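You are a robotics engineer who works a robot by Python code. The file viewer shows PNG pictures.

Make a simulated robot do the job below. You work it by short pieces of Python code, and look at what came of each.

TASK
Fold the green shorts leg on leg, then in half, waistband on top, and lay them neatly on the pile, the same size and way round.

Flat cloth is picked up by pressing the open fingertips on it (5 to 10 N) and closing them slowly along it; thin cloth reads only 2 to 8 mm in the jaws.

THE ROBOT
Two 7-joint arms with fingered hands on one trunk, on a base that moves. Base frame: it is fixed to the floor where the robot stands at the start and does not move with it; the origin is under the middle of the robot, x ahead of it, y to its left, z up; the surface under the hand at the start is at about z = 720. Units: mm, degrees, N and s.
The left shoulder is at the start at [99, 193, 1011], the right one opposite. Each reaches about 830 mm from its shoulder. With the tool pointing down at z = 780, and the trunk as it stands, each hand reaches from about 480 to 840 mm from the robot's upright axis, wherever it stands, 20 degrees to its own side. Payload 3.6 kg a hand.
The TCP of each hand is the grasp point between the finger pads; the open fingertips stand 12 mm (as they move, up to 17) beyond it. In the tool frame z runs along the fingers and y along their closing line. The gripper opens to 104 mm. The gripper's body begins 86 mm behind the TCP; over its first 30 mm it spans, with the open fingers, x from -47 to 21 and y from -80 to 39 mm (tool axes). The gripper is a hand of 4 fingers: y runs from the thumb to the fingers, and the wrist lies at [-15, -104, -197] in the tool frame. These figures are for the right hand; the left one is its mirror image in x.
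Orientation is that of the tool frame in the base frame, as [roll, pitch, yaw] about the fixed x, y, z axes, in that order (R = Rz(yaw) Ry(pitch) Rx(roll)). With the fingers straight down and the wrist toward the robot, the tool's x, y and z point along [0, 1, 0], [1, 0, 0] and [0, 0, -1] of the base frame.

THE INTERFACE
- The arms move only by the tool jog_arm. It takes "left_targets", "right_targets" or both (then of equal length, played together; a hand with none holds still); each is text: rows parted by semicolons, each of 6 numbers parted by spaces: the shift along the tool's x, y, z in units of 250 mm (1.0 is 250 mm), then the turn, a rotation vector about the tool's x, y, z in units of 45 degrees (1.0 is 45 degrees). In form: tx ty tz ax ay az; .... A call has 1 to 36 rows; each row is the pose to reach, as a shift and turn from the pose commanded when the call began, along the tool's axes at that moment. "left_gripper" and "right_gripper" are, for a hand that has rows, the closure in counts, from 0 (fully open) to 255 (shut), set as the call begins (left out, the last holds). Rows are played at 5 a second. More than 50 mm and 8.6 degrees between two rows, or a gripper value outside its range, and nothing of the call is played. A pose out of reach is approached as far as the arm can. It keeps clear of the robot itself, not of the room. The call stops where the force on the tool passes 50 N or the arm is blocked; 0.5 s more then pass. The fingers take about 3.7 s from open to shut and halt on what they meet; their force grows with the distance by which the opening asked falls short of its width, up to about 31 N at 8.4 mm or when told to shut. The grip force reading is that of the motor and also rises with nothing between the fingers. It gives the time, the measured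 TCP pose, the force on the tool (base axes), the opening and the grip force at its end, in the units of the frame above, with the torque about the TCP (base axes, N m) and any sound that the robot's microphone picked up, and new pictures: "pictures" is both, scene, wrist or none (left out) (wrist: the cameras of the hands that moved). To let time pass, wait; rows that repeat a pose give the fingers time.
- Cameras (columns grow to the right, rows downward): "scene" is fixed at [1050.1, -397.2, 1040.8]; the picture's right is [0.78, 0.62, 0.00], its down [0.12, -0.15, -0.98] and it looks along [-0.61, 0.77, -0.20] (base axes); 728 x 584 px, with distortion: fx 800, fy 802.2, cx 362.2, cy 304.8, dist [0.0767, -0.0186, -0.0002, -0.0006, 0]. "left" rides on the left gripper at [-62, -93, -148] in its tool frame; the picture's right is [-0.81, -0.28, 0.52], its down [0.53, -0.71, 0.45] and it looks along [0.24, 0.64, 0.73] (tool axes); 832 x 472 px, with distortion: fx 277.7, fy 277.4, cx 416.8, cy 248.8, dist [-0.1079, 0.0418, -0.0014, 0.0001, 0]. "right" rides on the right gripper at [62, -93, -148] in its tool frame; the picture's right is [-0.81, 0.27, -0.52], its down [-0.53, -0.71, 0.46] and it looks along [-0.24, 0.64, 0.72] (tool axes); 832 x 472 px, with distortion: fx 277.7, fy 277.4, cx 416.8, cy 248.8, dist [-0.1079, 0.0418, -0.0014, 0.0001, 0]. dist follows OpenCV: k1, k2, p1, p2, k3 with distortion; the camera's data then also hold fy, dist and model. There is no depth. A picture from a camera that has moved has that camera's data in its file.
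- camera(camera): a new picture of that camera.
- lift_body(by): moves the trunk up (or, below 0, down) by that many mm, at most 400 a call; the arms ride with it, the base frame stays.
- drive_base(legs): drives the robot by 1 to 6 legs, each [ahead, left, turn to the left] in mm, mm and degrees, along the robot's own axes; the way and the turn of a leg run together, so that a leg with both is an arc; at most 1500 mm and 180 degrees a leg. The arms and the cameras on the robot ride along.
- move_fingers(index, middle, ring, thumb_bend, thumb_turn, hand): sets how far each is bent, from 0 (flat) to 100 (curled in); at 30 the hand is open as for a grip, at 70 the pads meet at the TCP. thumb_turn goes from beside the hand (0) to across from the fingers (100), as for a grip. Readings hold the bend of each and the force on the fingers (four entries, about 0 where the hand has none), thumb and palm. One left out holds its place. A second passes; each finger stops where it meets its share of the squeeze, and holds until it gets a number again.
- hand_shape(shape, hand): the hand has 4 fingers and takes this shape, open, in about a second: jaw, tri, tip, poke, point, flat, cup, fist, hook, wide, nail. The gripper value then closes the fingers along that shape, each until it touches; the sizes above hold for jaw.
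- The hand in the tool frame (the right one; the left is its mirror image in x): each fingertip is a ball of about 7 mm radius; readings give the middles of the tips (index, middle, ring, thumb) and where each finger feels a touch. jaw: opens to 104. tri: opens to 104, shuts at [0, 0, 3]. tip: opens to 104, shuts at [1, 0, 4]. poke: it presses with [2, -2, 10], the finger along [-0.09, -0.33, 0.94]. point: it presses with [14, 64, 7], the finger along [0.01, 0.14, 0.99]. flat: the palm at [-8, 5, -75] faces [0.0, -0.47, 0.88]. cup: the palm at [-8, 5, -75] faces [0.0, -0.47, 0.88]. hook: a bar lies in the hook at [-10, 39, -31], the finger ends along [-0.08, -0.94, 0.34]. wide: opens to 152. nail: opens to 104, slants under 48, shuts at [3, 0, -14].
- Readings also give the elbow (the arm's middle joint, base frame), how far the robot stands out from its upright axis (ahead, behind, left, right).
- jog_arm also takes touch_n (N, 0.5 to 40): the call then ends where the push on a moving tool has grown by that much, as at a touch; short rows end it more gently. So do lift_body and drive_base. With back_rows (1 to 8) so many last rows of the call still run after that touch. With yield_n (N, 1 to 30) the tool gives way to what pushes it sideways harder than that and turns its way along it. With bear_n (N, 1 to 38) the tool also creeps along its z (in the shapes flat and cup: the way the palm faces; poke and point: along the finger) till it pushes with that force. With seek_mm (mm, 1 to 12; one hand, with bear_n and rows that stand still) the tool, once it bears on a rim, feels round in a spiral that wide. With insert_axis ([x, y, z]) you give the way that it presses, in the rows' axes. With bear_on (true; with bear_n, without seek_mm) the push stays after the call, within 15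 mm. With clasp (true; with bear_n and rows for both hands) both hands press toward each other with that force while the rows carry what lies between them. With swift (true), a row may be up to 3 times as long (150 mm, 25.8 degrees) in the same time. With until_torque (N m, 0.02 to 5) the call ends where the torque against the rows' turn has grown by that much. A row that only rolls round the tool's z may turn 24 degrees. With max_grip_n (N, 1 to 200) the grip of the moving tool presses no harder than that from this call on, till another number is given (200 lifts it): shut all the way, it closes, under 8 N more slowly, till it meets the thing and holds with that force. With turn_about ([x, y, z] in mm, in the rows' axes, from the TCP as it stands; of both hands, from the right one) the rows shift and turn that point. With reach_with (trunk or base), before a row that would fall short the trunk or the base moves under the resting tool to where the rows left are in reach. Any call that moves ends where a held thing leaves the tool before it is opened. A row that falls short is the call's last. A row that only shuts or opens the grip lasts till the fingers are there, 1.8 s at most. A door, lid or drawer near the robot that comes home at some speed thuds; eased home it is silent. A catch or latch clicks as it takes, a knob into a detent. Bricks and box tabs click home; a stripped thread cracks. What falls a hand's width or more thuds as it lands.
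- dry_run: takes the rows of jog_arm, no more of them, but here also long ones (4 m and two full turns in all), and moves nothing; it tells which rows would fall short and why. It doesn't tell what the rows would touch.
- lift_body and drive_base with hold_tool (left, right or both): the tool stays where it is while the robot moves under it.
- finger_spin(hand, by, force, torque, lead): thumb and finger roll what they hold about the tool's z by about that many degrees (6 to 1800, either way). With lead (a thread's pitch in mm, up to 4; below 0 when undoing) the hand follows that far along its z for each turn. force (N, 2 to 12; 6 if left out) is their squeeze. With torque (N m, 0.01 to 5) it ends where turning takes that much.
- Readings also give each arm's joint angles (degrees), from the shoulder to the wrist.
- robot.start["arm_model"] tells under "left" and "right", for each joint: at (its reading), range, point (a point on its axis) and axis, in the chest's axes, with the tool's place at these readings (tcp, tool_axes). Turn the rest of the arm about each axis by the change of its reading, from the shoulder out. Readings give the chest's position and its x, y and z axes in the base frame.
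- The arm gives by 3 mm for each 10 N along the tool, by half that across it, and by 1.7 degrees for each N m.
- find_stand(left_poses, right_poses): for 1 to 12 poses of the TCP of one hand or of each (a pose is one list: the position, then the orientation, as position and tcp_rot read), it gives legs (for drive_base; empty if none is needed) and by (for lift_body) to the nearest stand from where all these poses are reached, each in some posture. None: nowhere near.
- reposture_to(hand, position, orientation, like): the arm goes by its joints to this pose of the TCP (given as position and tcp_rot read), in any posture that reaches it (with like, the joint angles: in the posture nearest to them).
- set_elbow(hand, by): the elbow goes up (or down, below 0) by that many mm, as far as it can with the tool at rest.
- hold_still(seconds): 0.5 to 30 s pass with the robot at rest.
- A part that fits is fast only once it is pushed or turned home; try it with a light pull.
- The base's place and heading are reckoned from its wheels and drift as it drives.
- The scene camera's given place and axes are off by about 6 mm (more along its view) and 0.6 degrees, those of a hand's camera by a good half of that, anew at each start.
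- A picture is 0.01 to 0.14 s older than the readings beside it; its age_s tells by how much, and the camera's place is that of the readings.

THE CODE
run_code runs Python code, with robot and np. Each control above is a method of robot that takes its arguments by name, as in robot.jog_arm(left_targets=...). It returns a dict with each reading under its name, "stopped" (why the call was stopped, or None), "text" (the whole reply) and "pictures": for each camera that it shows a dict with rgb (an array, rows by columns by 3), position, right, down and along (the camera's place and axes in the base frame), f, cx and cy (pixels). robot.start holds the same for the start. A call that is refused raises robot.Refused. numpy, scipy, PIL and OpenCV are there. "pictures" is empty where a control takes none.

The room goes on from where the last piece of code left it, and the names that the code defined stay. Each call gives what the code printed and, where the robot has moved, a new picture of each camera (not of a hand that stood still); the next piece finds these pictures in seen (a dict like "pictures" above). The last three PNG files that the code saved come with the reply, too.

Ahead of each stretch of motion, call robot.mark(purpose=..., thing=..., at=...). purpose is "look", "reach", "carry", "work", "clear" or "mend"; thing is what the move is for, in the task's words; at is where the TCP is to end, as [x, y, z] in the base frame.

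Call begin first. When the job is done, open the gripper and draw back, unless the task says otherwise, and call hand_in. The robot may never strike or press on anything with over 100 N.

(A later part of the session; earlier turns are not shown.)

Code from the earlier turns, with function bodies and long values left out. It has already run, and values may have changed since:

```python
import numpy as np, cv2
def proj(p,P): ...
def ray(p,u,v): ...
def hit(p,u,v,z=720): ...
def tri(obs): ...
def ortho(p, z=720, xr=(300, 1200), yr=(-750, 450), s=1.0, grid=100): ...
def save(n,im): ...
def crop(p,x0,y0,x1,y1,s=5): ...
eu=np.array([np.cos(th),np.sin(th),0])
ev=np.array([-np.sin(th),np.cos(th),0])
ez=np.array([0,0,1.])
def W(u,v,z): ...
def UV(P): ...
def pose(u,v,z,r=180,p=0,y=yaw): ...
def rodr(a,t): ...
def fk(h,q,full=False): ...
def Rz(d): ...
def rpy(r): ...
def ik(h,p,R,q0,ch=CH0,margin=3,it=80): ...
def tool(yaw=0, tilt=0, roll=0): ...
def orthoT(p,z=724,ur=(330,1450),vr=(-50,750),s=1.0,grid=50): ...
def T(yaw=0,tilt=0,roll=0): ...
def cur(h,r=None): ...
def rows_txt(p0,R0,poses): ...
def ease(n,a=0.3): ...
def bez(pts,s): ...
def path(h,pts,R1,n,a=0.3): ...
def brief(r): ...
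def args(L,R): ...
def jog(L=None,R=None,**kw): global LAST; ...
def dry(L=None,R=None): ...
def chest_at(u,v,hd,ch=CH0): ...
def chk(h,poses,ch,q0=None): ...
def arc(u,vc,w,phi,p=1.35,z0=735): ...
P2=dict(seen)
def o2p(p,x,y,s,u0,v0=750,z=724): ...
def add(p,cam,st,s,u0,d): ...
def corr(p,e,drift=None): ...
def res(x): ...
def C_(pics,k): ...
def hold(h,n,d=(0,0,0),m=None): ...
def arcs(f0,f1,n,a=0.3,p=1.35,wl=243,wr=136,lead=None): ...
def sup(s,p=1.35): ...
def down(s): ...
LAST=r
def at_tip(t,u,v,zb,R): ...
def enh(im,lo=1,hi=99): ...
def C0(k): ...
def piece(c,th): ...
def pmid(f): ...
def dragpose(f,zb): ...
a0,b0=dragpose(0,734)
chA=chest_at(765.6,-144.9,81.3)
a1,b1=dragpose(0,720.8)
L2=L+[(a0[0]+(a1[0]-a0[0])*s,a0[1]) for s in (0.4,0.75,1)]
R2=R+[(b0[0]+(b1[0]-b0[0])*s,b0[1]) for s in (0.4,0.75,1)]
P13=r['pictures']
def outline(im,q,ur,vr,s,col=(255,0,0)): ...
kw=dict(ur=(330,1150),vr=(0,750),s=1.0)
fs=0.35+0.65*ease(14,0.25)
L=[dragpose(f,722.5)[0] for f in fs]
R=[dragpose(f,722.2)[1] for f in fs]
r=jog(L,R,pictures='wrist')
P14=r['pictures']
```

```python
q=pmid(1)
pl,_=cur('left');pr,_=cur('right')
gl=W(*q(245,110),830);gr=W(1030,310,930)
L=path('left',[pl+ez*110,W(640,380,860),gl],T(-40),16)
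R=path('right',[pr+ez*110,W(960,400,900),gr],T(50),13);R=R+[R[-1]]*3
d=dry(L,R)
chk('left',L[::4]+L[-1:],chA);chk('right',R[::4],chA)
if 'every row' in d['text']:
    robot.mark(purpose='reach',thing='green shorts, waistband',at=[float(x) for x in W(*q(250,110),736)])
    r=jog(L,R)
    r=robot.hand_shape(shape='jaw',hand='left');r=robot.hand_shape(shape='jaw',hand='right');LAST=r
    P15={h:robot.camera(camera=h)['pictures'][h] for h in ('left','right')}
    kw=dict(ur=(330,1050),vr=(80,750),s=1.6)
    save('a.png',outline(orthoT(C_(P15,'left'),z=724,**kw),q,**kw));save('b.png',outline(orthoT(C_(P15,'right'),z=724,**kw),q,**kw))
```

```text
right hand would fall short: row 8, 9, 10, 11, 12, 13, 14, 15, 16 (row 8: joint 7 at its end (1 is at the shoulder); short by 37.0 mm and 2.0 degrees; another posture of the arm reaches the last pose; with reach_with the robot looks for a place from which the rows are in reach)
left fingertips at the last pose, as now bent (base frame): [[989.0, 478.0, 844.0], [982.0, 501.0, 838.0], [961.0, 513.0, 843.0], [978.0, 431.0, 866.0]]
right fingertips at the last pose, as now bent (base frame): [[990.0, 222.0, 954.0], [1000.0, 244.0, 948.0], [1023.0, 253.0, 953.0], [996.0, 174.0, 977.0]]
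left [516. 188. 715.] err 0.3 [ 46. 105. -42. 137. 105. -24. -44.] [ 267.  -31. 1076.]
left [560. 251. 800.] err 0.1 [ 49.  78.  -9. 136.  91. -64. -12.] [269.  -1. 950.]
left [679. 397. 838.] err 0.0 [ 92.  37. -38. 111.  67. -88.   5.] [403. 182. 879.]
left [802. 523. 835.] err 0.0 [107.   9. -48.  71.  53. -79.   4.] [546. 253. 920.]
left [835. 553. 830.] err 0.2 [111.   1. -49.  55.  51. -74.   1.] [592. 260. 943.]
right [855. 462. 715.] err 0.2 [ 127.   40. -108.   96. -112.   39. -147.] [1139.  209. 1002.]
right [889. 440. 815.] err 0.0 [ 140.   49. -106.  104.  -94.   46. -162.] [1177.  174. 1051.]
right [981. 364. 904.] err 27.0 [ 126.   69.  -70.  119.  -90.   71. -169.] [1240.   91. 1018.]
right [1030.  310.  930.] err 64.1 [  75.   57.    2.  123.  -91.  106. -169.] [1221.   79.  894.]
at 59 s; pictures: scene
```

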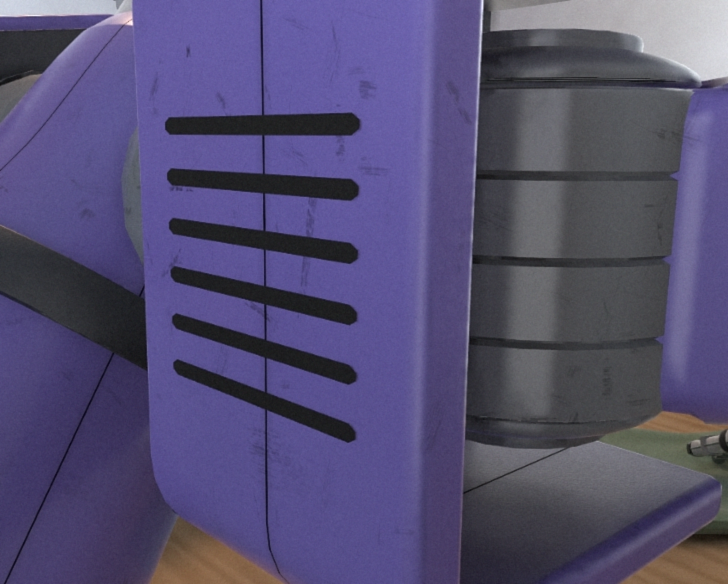

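```python
def campose(h,p,R):
    sg=1 if h=='right' else -1
    base=P2[h];p_,R_=cur(h,{**LAST,h+'_position':W(920.8,197,772) if h=='right' else W(515.7,89.6,772),h+'_tcp_rot':[180,-0.1,171.4] if h=='right' else [180,0,171.5]})
    M=R@R_.T;o=dict(base);o['position']=p+M@(base['position']-p_)
    for k in ('right','down','along'):o[k]=M@base[k]
    return o
def vis(h,p,R,pts):
    uv=proj(campose(h,p,R),pts);x=uv[:,0] if h=='right' else 832-uv[:,0];y=uv[:,1]
    ok=(x>0)&(x<832)&(y>0)&(y<472)&((x<380)|(y<180));return np.nan_to_num(ok).mean()
pts=np.array([W(*q(s_,t_),724) for s_ in (-240,-188,-100,0,100,200,290) for t_ in (0,100,200,300)])
out=[]
for u in (900,950,1000,1050):
  for v in (250,300,350,400):
    for z in (900,960,1020):
      for yw in (0,15,30):
        vv=vis('right',W(u,v,z),T(yw),pts)
        if vv>0.6:
            qq,e,el=ik('right',W(u,v,z),T(yw),[135,55,-95,120,-110,70,-125],chA,margin=6)
            if e<1: out.append((round(vv,2),u,v,z,yw,qq.round().tolist()))
for o in sorted(out,reverse=True)[:20]:print(o)
```

```text
(np.float64(0.93), 1050, 250, 1020, 30, [159.0, 86.0, -77.0, 124.0, -70.0, 88.0, -166.0])
(np.float64(0.89), 1000, 250, 1020, 30, [159.0, 79.0, -77.0, 128.0, -71.0, 86.0, -155.0])
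(np.float64(0.86), 1050, 300, 1020, 30, [118.0, 73.0, -36.0, 116.0, -80.0, 96.0, -166.0])
(np.float64(0.86), 1000, 350, 1020, 30, [154.0, 68.0, -82.0, 110.0, -79.0, 81.0, -163.0])
(np.float64(0.86), 1000, 300, 1020, 30, [156.0, 74.0, -80.0, 120.0, -76.0, 83.0, -159.0])
(np.float64(0.86), 1000, 300, 960, 30, [150.0, 79.0, -84.0, 127.0, -82.0, 75.0, -158.0])
(np.float64(0.86), 1000, 250, 1020, 15, [161.0, 77.0, -77.0, 132.0, -78.0, 91.0, -137.0])
(np.float64(0.86), 1000, 250, 960, 30, [153.0, 85.0, -81.0, 136.0, -78.0, 78.0, -156.0])
(np.float64(0.86), 950, 300, 1020, 30, [156.0, 67.0, -80.0, 123.0, -78.0, 82.0, -149.0])
(np.float64(0.86), 900, 250, 1020, 15, [161.0, 58.0, -76.0, 134.0, -80.0, 90.0, -116.0])
(np.float64(0.82), 950, 400, 1020, 30, [152.0, 56.0, -83.0, 102.0, -83.0, 78.0, -160.0])
(np.float64(0.82), 950, 250, 1020, 15, [161.0, 68.0, -77.0, 134.0, -79.0, 90.0, -126.0])
(np.float64(0.82), 900, 350, 1020, 30, [154.0, 54.0, -81.0, 114.0, -83.0, 79.0, -146.0])
(np.float64(0.79), 1050, 250, 1020, 15, [161.0, 85.0, -77.0, 128.0, -77.0, 92.0, -148.0])
(np.float64(0.79), 950, 350, 960, 30, [148.0, 66.0, -85.0, 120.0, -87.0, 73.0, -152.0])
(np.float64(0.79), 900, 300, 1020, 15, [158.0, 56.0, -80.0, 126.0, -86.0, 88.0, -122.0])
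(np.float64(0.79), 900, 250, 1020, 0, [163.0, 53.0, -77.0, 135.0, -82.0, 99.0, -98.0])
(np.float64(0.75), 1000, 350, 960, 30, [148.0, 72.0, -85.0, 117.0, -84.0, 73.0, -162.0])
(np.float64(0.75), 1000, 300, 1020, 15, [158.0, 72.0, -80.0, 124.0, -83.0, 88.0, -141.0])
(np.float64(0.75), 950, 350, 1020, 30, [154.0, 62.0, -82.0, 113.0, -81.0, 80.0, -154.0])
at 59 s; pictures: none, as the robot has not moved
```

```python
gl=W(*q(235,110),830);gr=W(1000,300,960)
L=path('left',[pl+ez*110,W(640,380,860),gl],T(-40),16)
R=path('right',[pr+ez*110,W(950,370,920),gr],T(28),13);R=R+[R[-1]]*3
d=dry(L,R)
if 'every row' in d['text']:
    robot.mark(purpose='reach',thing='green shorts, waistband',at=[float(x) for x in W(*q(250,110),736)])
    r=jog(L,R)
    r=robot.hand_shape(shape='jaw',hand='left');r=robot.hand_shape(shape='jaw',hand='right');LAST=r
    P15={h:robot.camera(camera=h)['pictures'][h] for h in ('left','right')}
    kw=dict(ur=(330,1050),vr=(80,750),s=1.6)
    save('a.png',outline(orthoT(C_(P15,'left'),z=724,**kw),q,**kw));save('b.png',outline(orthoT(C_(P15,'right'),z=724,**kw),q,**kw))
```

```text
every row is in reach
left fingertips at the last pose, as now bent (base frame): [[982.0, 471.0, 844.0], [975.0, 494.0, 838.0], [954.0, 507.0, 843.0], [971.0, 424.0, 866.0]]
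right fingertips at the last pose, as now bent (base frame): [[988.0, 240.0, 984.0], [1006.0, 256.0, 978.0], [1030.0, 256.0, 983.0], [975.0, 193.0, 1006.0]]
t 62.5 stopped None {"left joints allow a turn about the tool's z of": [30.0, -80.0], "right joints allow a turn about the tool's z of": [100.0, -10.0]}
left uvz [831.2 543.6 820.8] rot [-179.0, -0.1, 131.0] F [-0.1, -0.5, 0.0] gap 95.9 grip 0.2 ff [0.0, 0.1, 0.0, 0.1, 0.0, 0.0]
   q [108.8, 2.1, -49.7, 58.5, 50.0, -74.7, 2.0] elbow [585. 258. 935.] tips [[-12.2, 96.5, -24.5], [10.8, 106.1, -19.8], [32.4, 98.3, -24.0], [-40.4, 55.4, -46.8]]
right uvz [998.8 301.5 959.7] rot [-179.3, 0.0, -160.0] F [0.1, -0.1, 0.0] gap 0.0 grip 0.1 ff [0.2, 0.0, 0.1, 0.1, 0.1, 0.0]
   q [152.1, 78.5, -86.5, 127.4, -82.6, 75.3, -156.5] elbow [1258.   33. 1055.] tips [[11.9, 96.7, -24.9], [-10.4, 106.5, -18.7], [-33.4, 97.4, -23.9], [39.8, 57.2, -47.2]]
base uv [ 765.5 -144.9] 81.3 chest [ 764.3  -61.6 1027.5] out [800.0, 290.0, 260.0, 560.0]
at 64 s; pictures: scene, right, left, a.png, b.png
```

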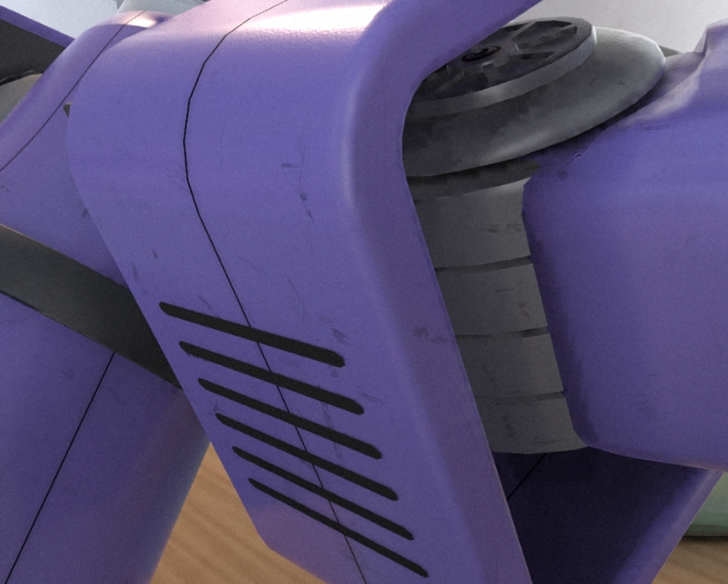

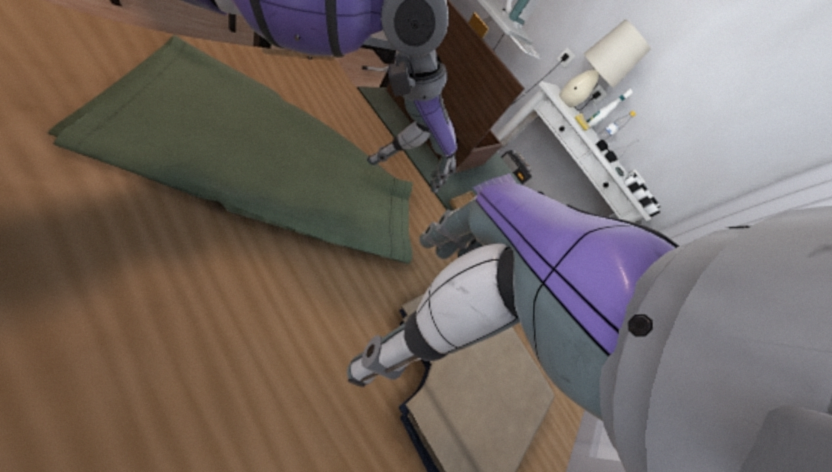

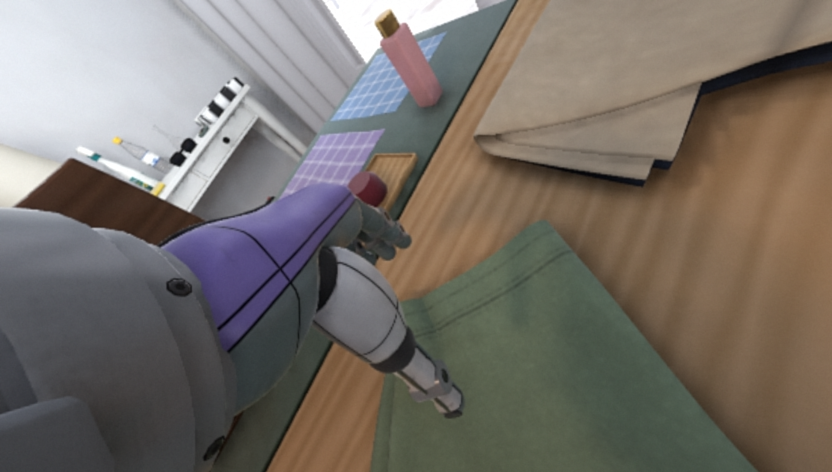

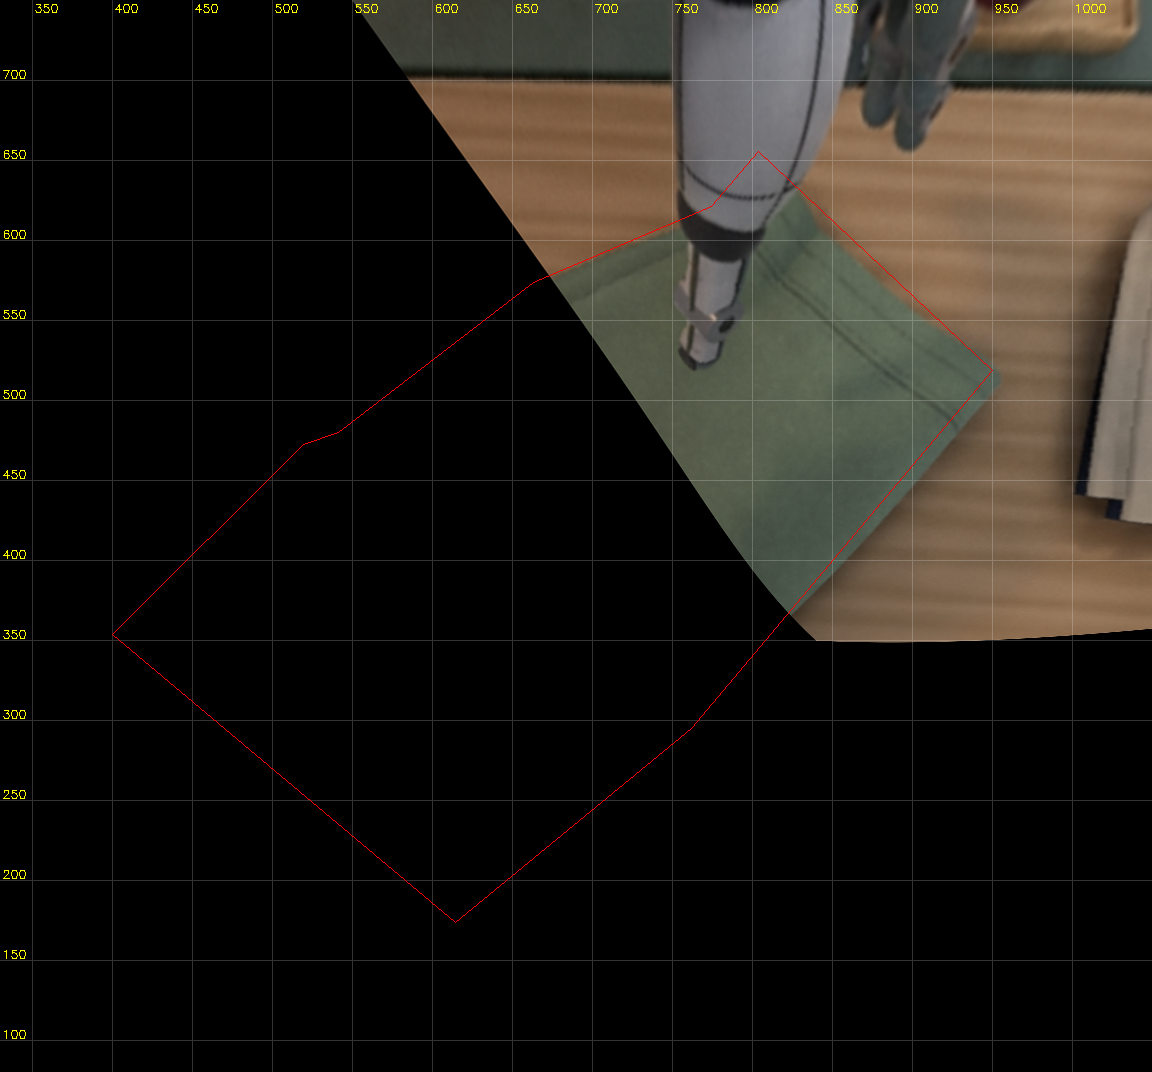

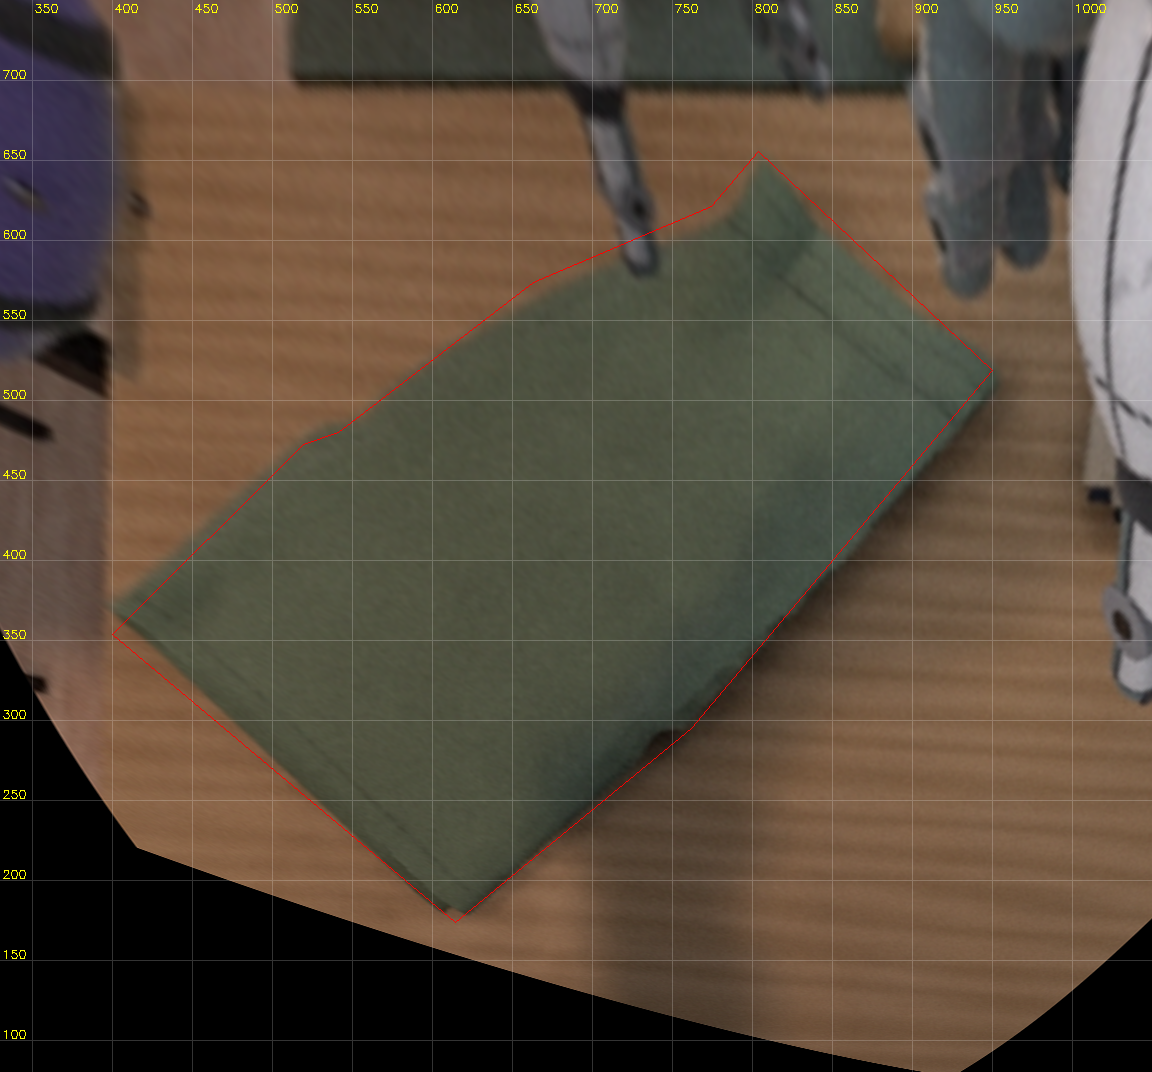

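```python
Rg=T(-40,1)
g=W(*q(238,108),748)
L=path('left',[g+ez*25,g],Rg,9)
robot.mark(purpose='reach',thing='green shorts, waistband',at=[float(x) for x in W(*q(238,108),736)])
r=jog(L,None,left_gripper=112)
r=jog(hold('left',4,-17*ez),None,touch_n=3)
p,R_=cur('left');print([UV(p+R_@np.array(t)).round(1) for t in LAST['left_fingertips']])
```

```text
t 66.5 stopped None {"left joints allow a turn about the tool's z of": [30.0, -80.0]}
left uvz [832.2 547.6 748.1] rot [179.0, 0.0, 132.1] F [0.0, -0.1, -0.1] gap 56.9 grip 0.1 ff [0.0, 0.0, 0.0, 0.0, 0.0, 0.0]
   q [101.2, 2.5, -50.9, 57.8, 46.0, -65.5, 1.4] elbow [582. 245. 895.] tips [[-5.1, 35.7, 4.1], [11.8, 36.8, 4.5], [28.3, 37.1, 0.0], [0.5, -38.0, 2.9]]
right uvz [998.8 301.5 959.6] rot [-179.3, 0.0, -160.0] F [0.0, -0.1, 0.0] gap 99.2 grip 0.1 ff [0.1, 0.0, 0.0, 0.0, 0.0, 0.0]
   q [152.1, 78.5, -86.5, 127.4, -82.6, 75.3, -156.5] elbow [1258.   33. 1055.] tips [[6.1, 58.9, 3.6], [-11.2, 59.2, 4.7], [-27.6, 60.1, 0.1], [0.0, -59.6, 1.9]]
base uv [ 765.5 -144.9] 81.3 chest [ 764.2  -61.6 1027.5] out [760.0, 290.0, 260.0, 560.0]
t 68.1 stopped stopped in row 4 (left hand): the force on the tool changed by as much as was asked; the commanded pose now lies on the row's line, as far along as the tool got {"left joints allow a turn about the tool's z of": [30.0, -80.0], 'stopped in row 4 (left hand)': "the force on the tool changed by as much as was asked; the commanded pose now lies on the row's line, as far along as the tool got"}
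left uvz [832.6 547.6 737.7] rot [178.8, 0.0, 132.1] F [-0.4, -0.2, 2.2] gap 57.5 grip 0.0 ff [0.0, 0.0, 0.0, 0.1, 0.1, 0.1]
   q [100.3, 2.4, -50.9, 57.1, 45.5, -64.2, 1.0] elbow [583. 243. 891.] tips [[-5.1, 35.7, 4.1], [11.8, 36.8, 4.5], [28.3, 37.1, 0.0], [0.5, -38.0, 2.9]]
right uvz [998.8 301.2 959.7] rot [-179.3, 0.0, -160.0] F [0.1, -0.2, 0.1] gap 99.2 grip 0.2 ff [0.0, 0.1, 0.0, 0.0, 0.1, 0.1]
   q [152.1, 78.5, -86.5, 127.4, -82.6, 75.3, -156.5] elbow [1258.   33. 1055.] tips [[6.1, 58.9, 3.6], [-11.2, 59.2, 4.7], [-27.6, 60.1, 0.1], [0.0, -59.6, 1.9]]
base uv [ 765.5 -144.9] 81.3 chest [ 764.2  -61.9 1027.5] out [760.0, 290.0, 260.0, 560.0]
[array([859.3, 572. , 734.3]), array([847. , 583.6, 734. ]), array([834.4, 594.2, 738.5]), array([808.1, 518.7, 734. ])]
at 68 s; pictures: scene, left
```

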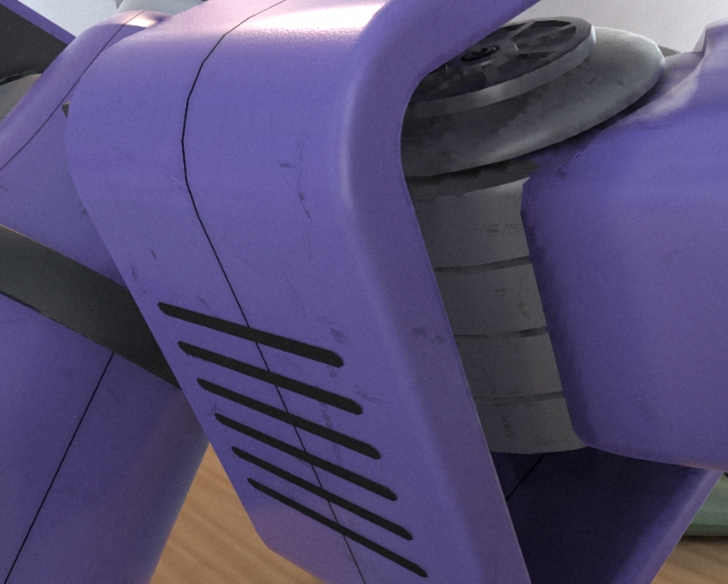

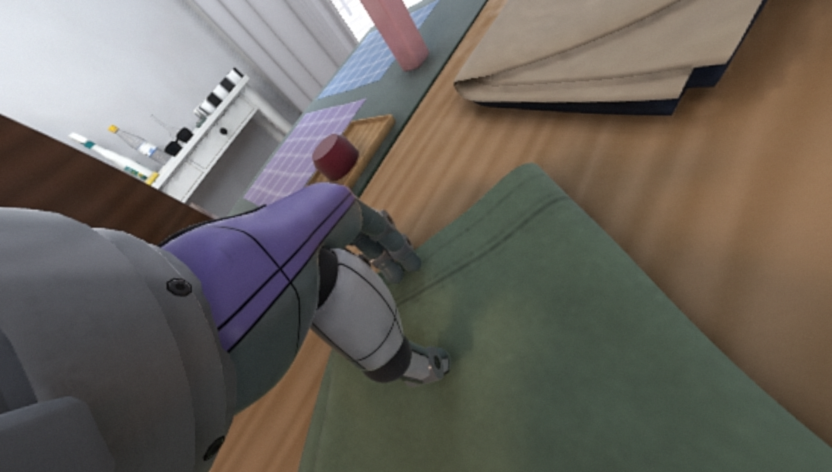

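```python
P16=dict(seen)
a=np.radians(49.5);ES=np.cos(a)*eu+np.sin(a)*ev;ET=-np.sin(a)*eu+np.cos(a)*ev
robot.mark(purpose='work',thing='green shorts, pinch the waistband',at=[float(x) for x in cur('left')[0]-22*ES])
r=jog(hold('left',4),None,bear_n=7)
r=jog(hold('left',13,-22*ES,10),None,bear_n=7,left_gripper=255)
P17={h:robot.camera(camera=h)['pictures'][h] for h in ('left','right')}
save('a.png',crop(P17['right'],250,60,500,300,4));save('b.png',crop(P17['left'],280,130,640,420,4))
```

```text
t 69.4 stopped None {'left_mean force': [-0.24, -0.67, 4.76], 'right_mean force': [0.11, -0.17, -0.03], "left joints allow a turn about the tool's z of": [30.0, -80.0]}
left uvz [833.  547.7 736.8] rot [178.5, -0.1, 132.1] F [-0.5, -0.8, 7.0] gap 60.3 grip 0.1 ff [0.0, 0.0, 0.0, 0.0, 0.0, 0.1]
   q [100.0, 2.4, -50.9, 57.2, 45.4, -63.8, 0.9] elbow [583. 242. 889.] tips [[-5.1, 35.7, 4.1], [11.8, 36.8, 4.5], [28.3, 37.1, 0.0], [-0.4, -37.1, 4.3]]
right uvz [998.7 301.  959.9] rot [-179.3, 0.0, -160.0] F [0.2, -0.1, -0.1] gap 99.2 grip 0.1 ff [0.0, 0.0, 0.0, 0.0, 0.0, 0.0]
   q [152.1, 78.5, -86.5, 127.4, -82.6, 75.3, -156.5] elbow [1258.   33. 1055.] tips [[6.1, 58.9, 3.6], [-11.2, 59.2, 4.7], [-27.6, 60.1, 0.1], [0.0, -59.6, 1.9]]
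base uv [ 765.5 -144.9] 81.3 chest [ 764.2  -62.2 1027.6] out [760.0, 290.0, 260.0, 560.0]
t 72.6 stopped None {'left_mean force': [2.43, 1.08, 8.37], 'right_mean force': [0.05, -0.2, -0.02], "left joints allow a turn about the tool's z of": [40.0, -90.0]}
left uvz [819.2 532.  737.5] rot [178.4, 0.0, 132.0] F [1.4, 2.3, 8.5] gap 3.1 grip 30.9 ff [0.1, 0.0, 0.1, 0.0, 0.0, 0.0]
   q [97.2, 6.6, -50.6, 66.0, 44.7, -66.5, 3.6] elbow [560. 235. 876.] tips [[-5.9, 14.1, 4.9], [10.6, 4.2, 3.8], [28.5, 2.7, -0.3], [-4.0, -0.6, -0.5]]
right uvz [998.8 301.2 959.8] rot [-179.3, 0.0, -160.0] F [0.2, -0.3, 0.0] gap 99.2 grip 0.1 ff [0.0, 0.0, 0.0, 0.0, 0.1, 0.0]
   q [152.1, 78.5, -86.5, 127.4, -82.6, 75.3, -156.5] elbow [1258.   33. 1055.] tips [[6.1, 58.9, 3.6], [-11.2, 59.2, 4.7], [-27.6, 60.1, 0.1], [0.0, -59.6, 1.9]]
base uv [ 765.5 -144.8] 81.3 chest [ 764.3  -62.1 1027.6] out [730.0, 290.0, 280.0, 560.0]
at 73 s; pictures: scene, left, a.png, b.png
```

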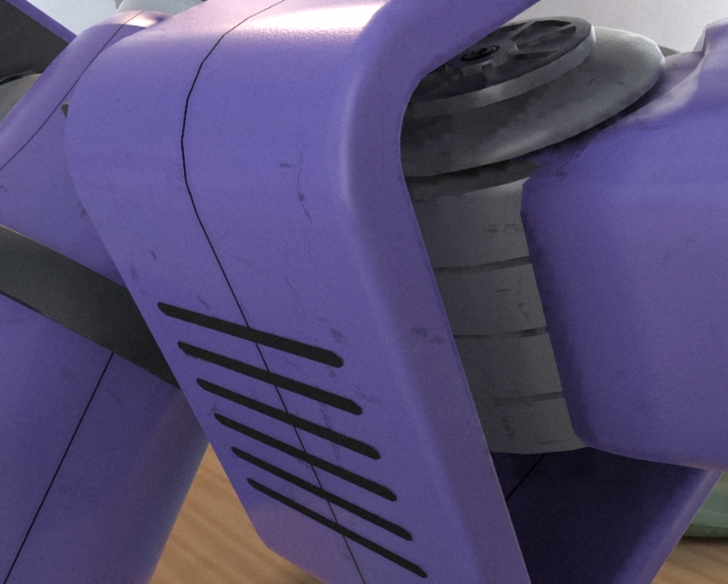

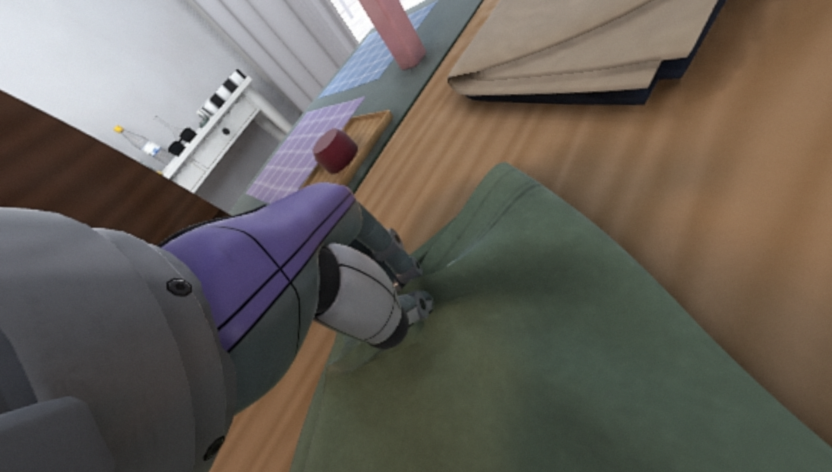

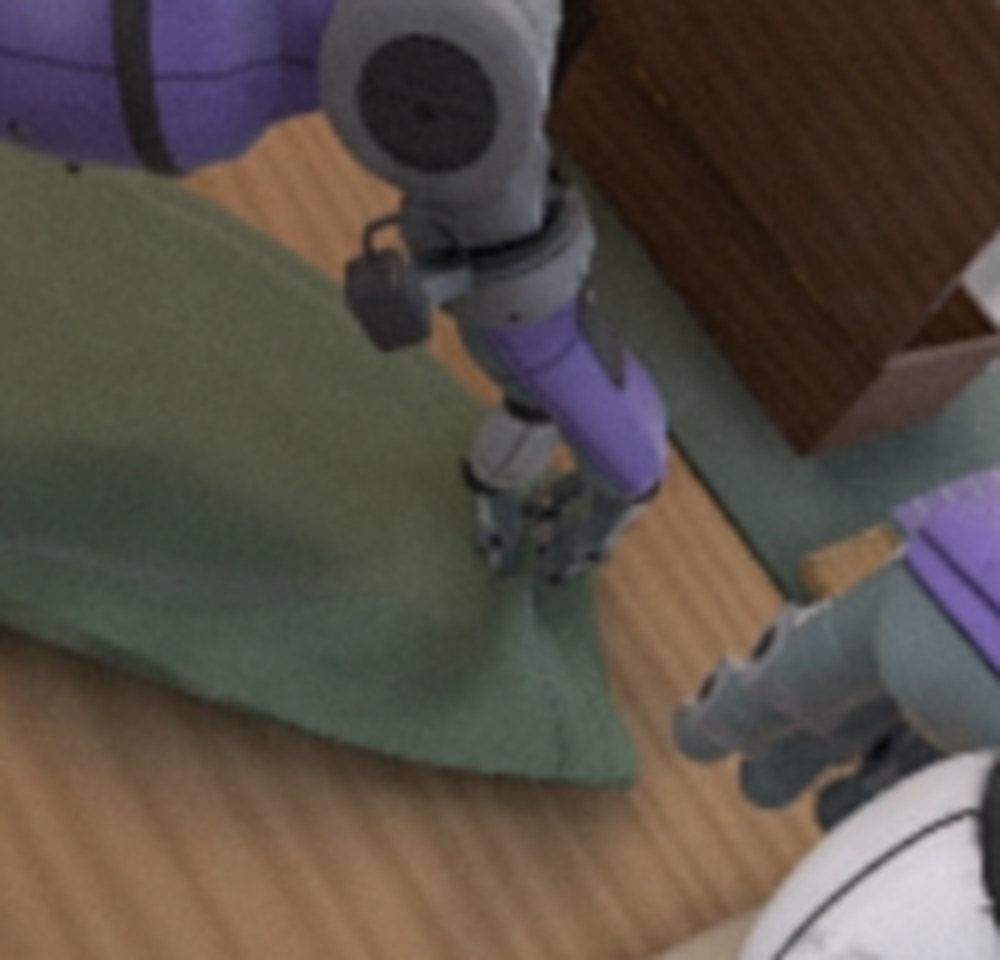

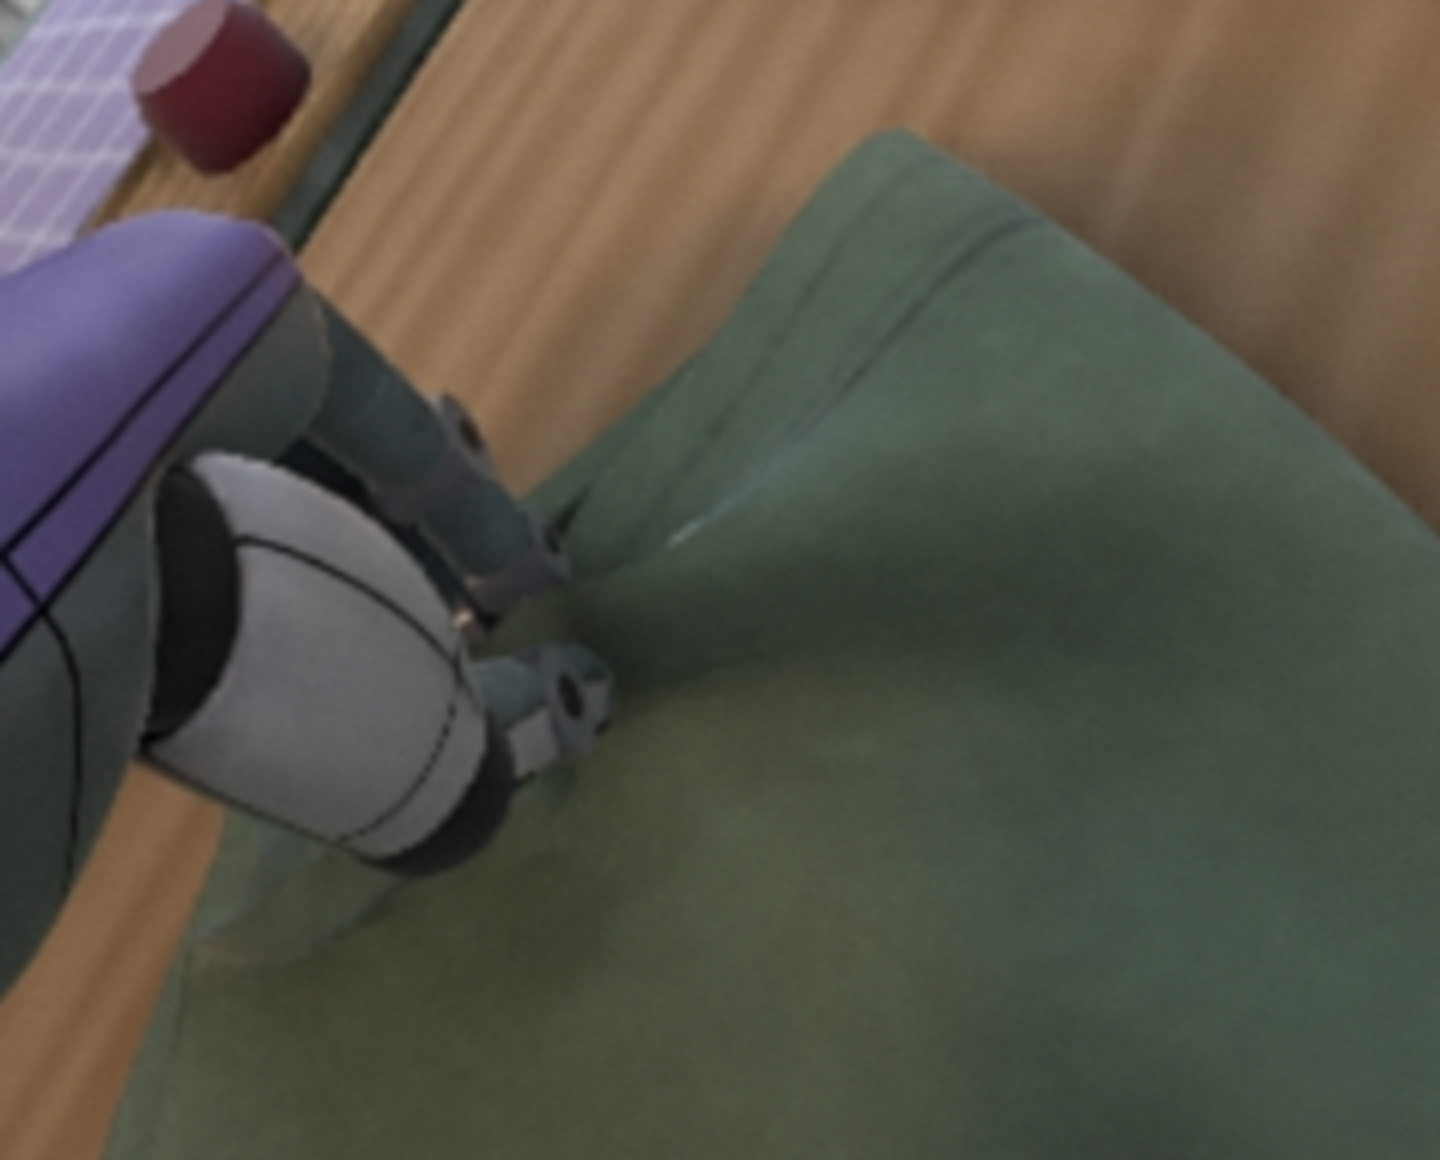

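```python
p,R_=cur('left')
L=path('left',[p+30*ez-5*ES,p+55*ez-28*ES],R_,5)
robot.mark(purpose='work',thing='green shorts, fold in half',at=[float(x) for x in L[-1][0]])
r=jog(L,None)
P18={h:robot.camera(camera=h)['pictures'][h] for h in ('left','right')}
save('a.png',crop(P18['right'],200,40,500,300,4));save('b.png',crop(P18['left'],280,130,640,420,4))
```

```text
t 73.9 stopped None {"left joints allow a turn about the tool's z of": [60.0, -110.0]}
left uvz [799.6 510.4 787. ] rot [179.0, 0.0, 132.1] F [-0.1, -0.2, -0.5] gap 2.0 grip 31.2 ff [0.1, 0.0, 0.0, 0.1, 0.0, 0.0]
   q [98.5, 11.2, -48.4, 77.6, 46.3, -75.9, 7.8] elbow [534. 238. 884.] tips [[-6.5, 14.4, 4.6], [9.2, 2.4, 2.5], [27.5, 2.2, 0.0], [-4.9, 0.1, -1.1]]
right uvz [998.9 301.6 959.7] rot [-179.3, 0.0, -160.0] F [0.0, -0.4, 0.0] gap 99.2 grip 0.0 ff [0.0, 0.0, 0.0, 0.1, 0.0, 0.0]
   q [152.1, 78.5, -86.5, 127.4, -82.6, 75.3, -156.5] elbow [1258.   33. 1055.] tips [[6.1, 58.9, 3.6], [-11.2, 59.2, 4.7], [-27.6, 60.1, 0.1], [0.0, -59.6, 1.9]]
base uv [ 765.6 -144.9] 81.3 chest [ 764.3  -61.6 1027.5] out [710.0, 290.0, 310.0, 560.0]
at 74 s; pictures: scene, left, a.png, b.png
```

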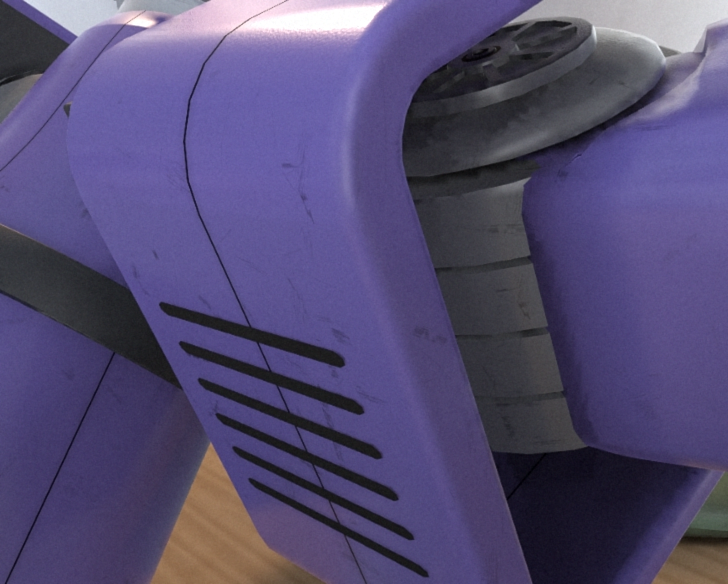

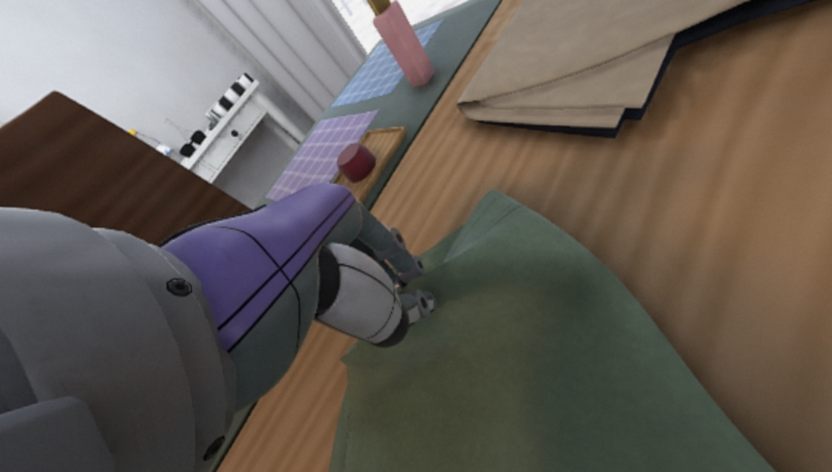

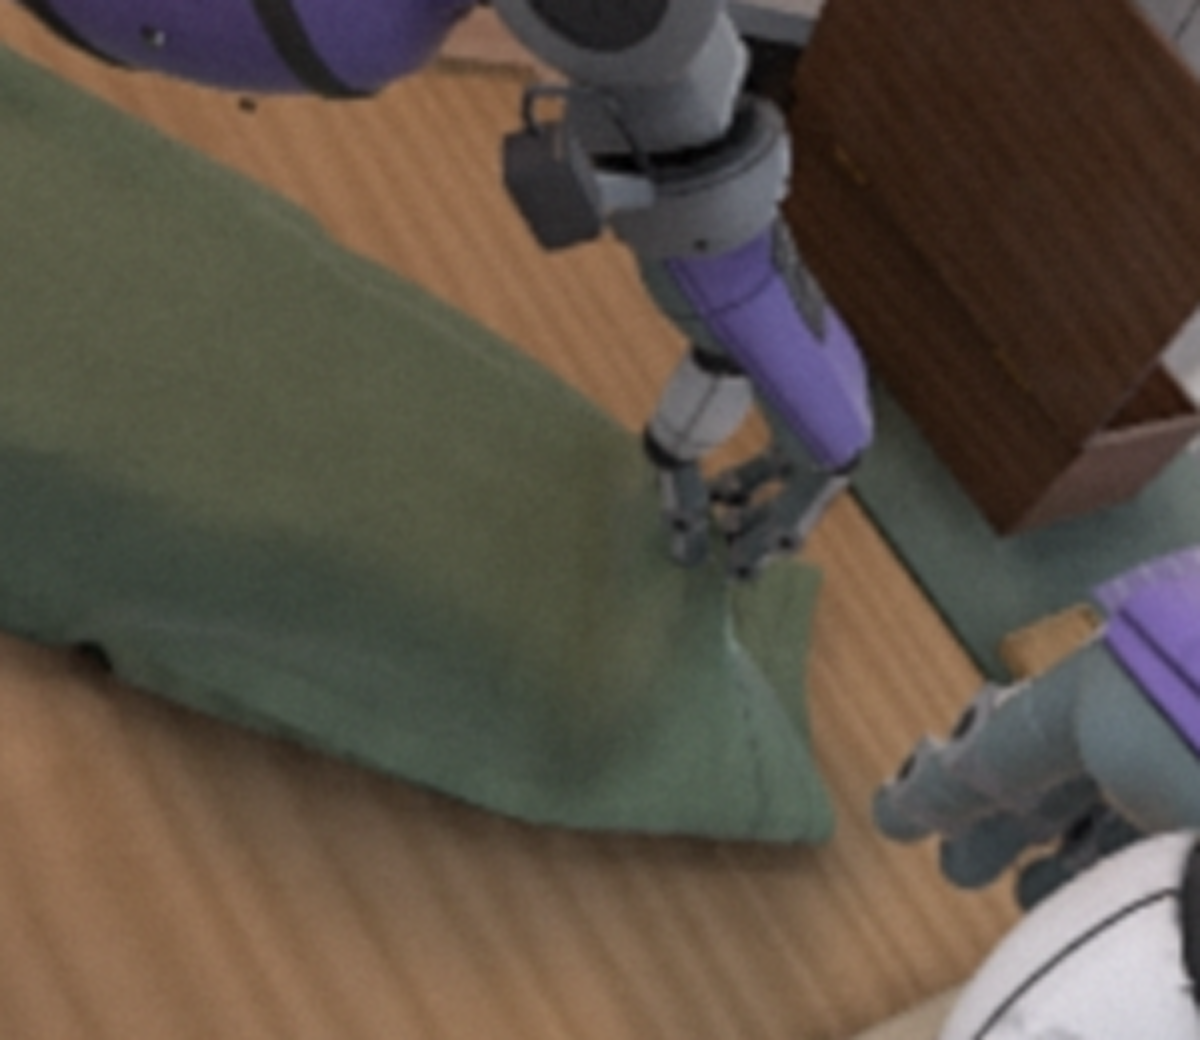

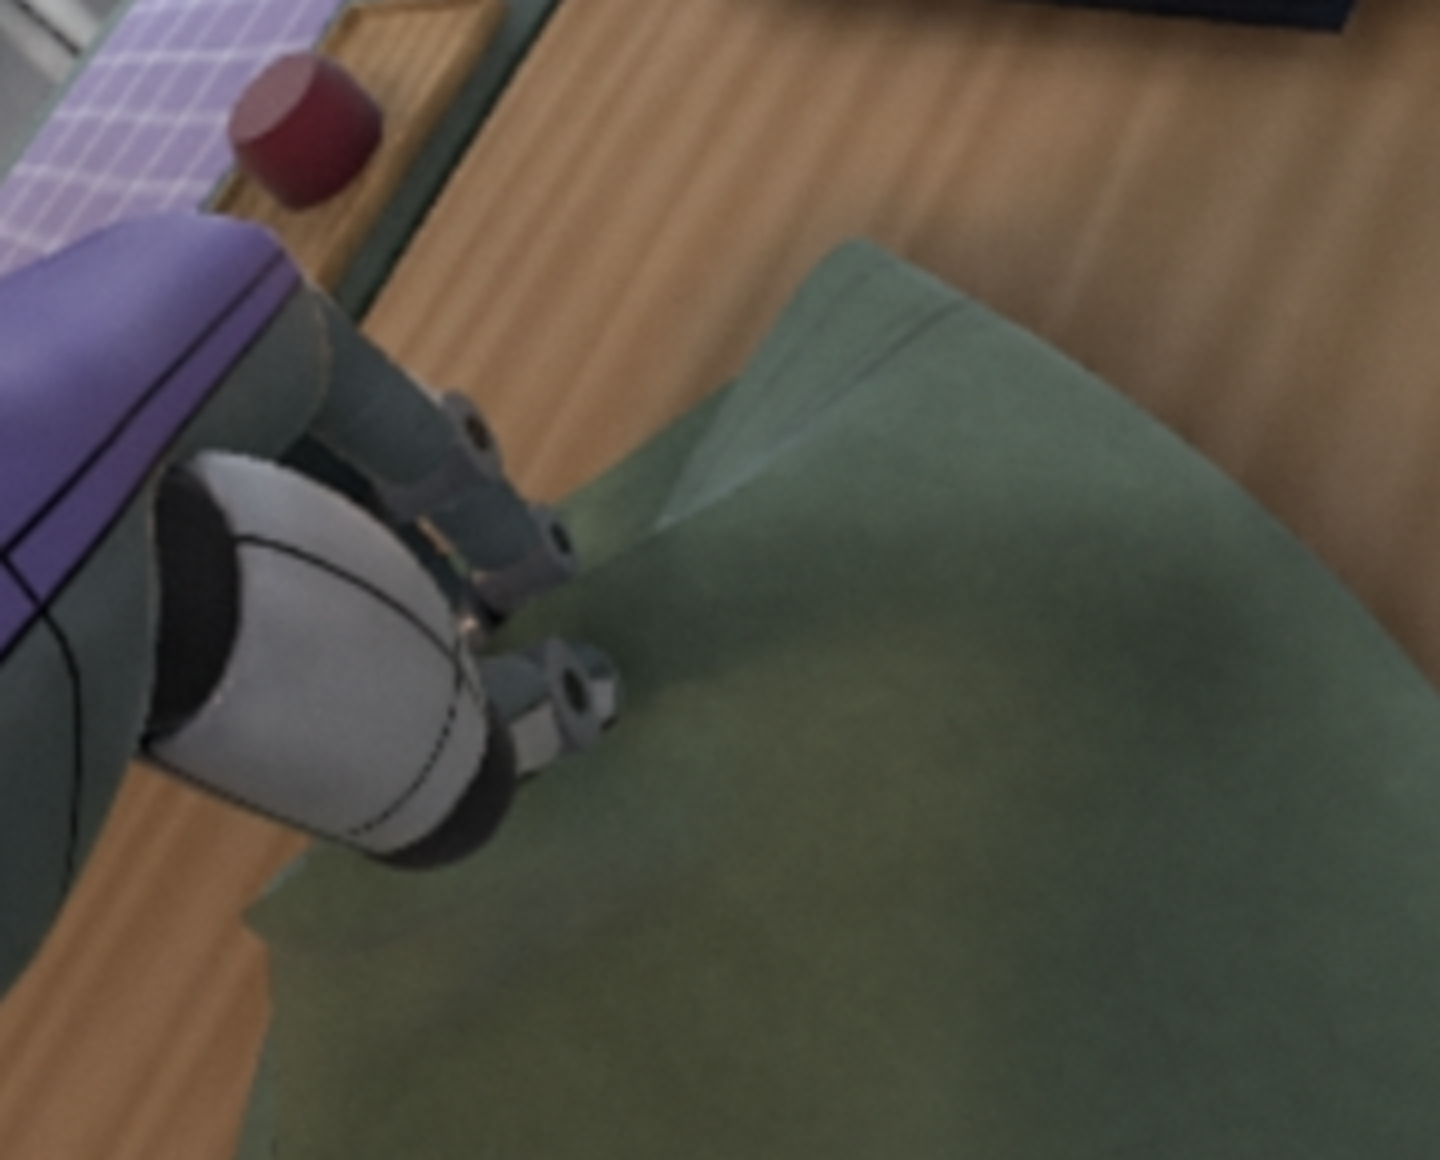

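```python
kw2=dict(ur=(700,1000),vr=(400,700),s=1.8)
row=[outline(orthoT(C_(P,'left'),z=724,**kw2),q,**kw2) for P in (P16,P17,P18)]
row2=[outline(orthoT(C_(P,'right'),z=724,**kw2),q,**kw2) for P in (P15,P17,P18)]
save('a.png',enh(np.vstack([np.hstack(row),np.hstack(row2)]),0.5,99.5))
save('b.png',outline(orthoT(C_(P18,'right'),z=724,**kw),q,**kw))
print(r['text'])
```

```text
t: 73.9
left_position: [865.6, 388.1, 787.0]
left_tcp_rot: [179.0, 0.0, 132.1]
left_contact_force: [-0.1, -0.2, -0.5]
left_torque: [0.04, -0.02, 0.0]
left_finger_gap: 2.0
left_gripper_force: 31.2
left_shape: jaw
left_bend: [63.0, 71.0, 71.0, 70.0, 100.0]
left_finger forces: [0.1, 0.0, 0.0, 0.1, 0.0, 0.0]
left_fingertips: [[-6.5, 14.4, 4.6], [9.2, 2.4, 2.5], [27.5, 2.2, 0.0], [-4.9, 0.1, -1.1]]
left_joint angles: [98.5, 11.2, -48.4, 77.6, 46.3, -75.9, 7.8]
left_elbow: [563.0, 157.0, 884.0]
right_position: [1032.2, 152.4, 959.7]
right_tcp_rot: [-179.3, 0.0, -160.0]
right_contact_force: [0.0, -0.4, 0.0]
right_torque: [0.05, 0.01, -0.02]
right_finger_gap: 99.2
right_gripper_force: 0.0
right_shape: jaw
right_bend: [30.0, 30.0, 30.0, 33.0, 97.0]
right_finger forces: [0.0, 0.0, 0.0, 0.1, 0.0, 0.0]
right_fingertips: [[6.1, 58.9, 3.6], [-11.2, 59.2, 4.7], [-27.6, 60.1, 0.1], [0.0, -59.6, 1.9]]
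right_joint angles: [152.1, 78.5, -86.5, 127.4, -82.6, 75.3, -156.5]
right_elbow: [1249.0, -151.0, 1055.0]
left joints allow a turn about the tool's z of: [60.0, -110.0]
trunk travel left (down, up): [-243.0, 293.0]
robot x, y, heading: [736.2, -255.2, 81.3]
stands out: [710.0, 290.0, 310.0, 560.0]
chest position: [747.1, -172.6, 1027.5]
chest axes: [[0.1206, 0.7881, -0.6036], [-0.9885, 0.1513, 0.0], [0.0913, 0.5966, 0.7973]]
at 74 s; pictures: a.png, b.png
```

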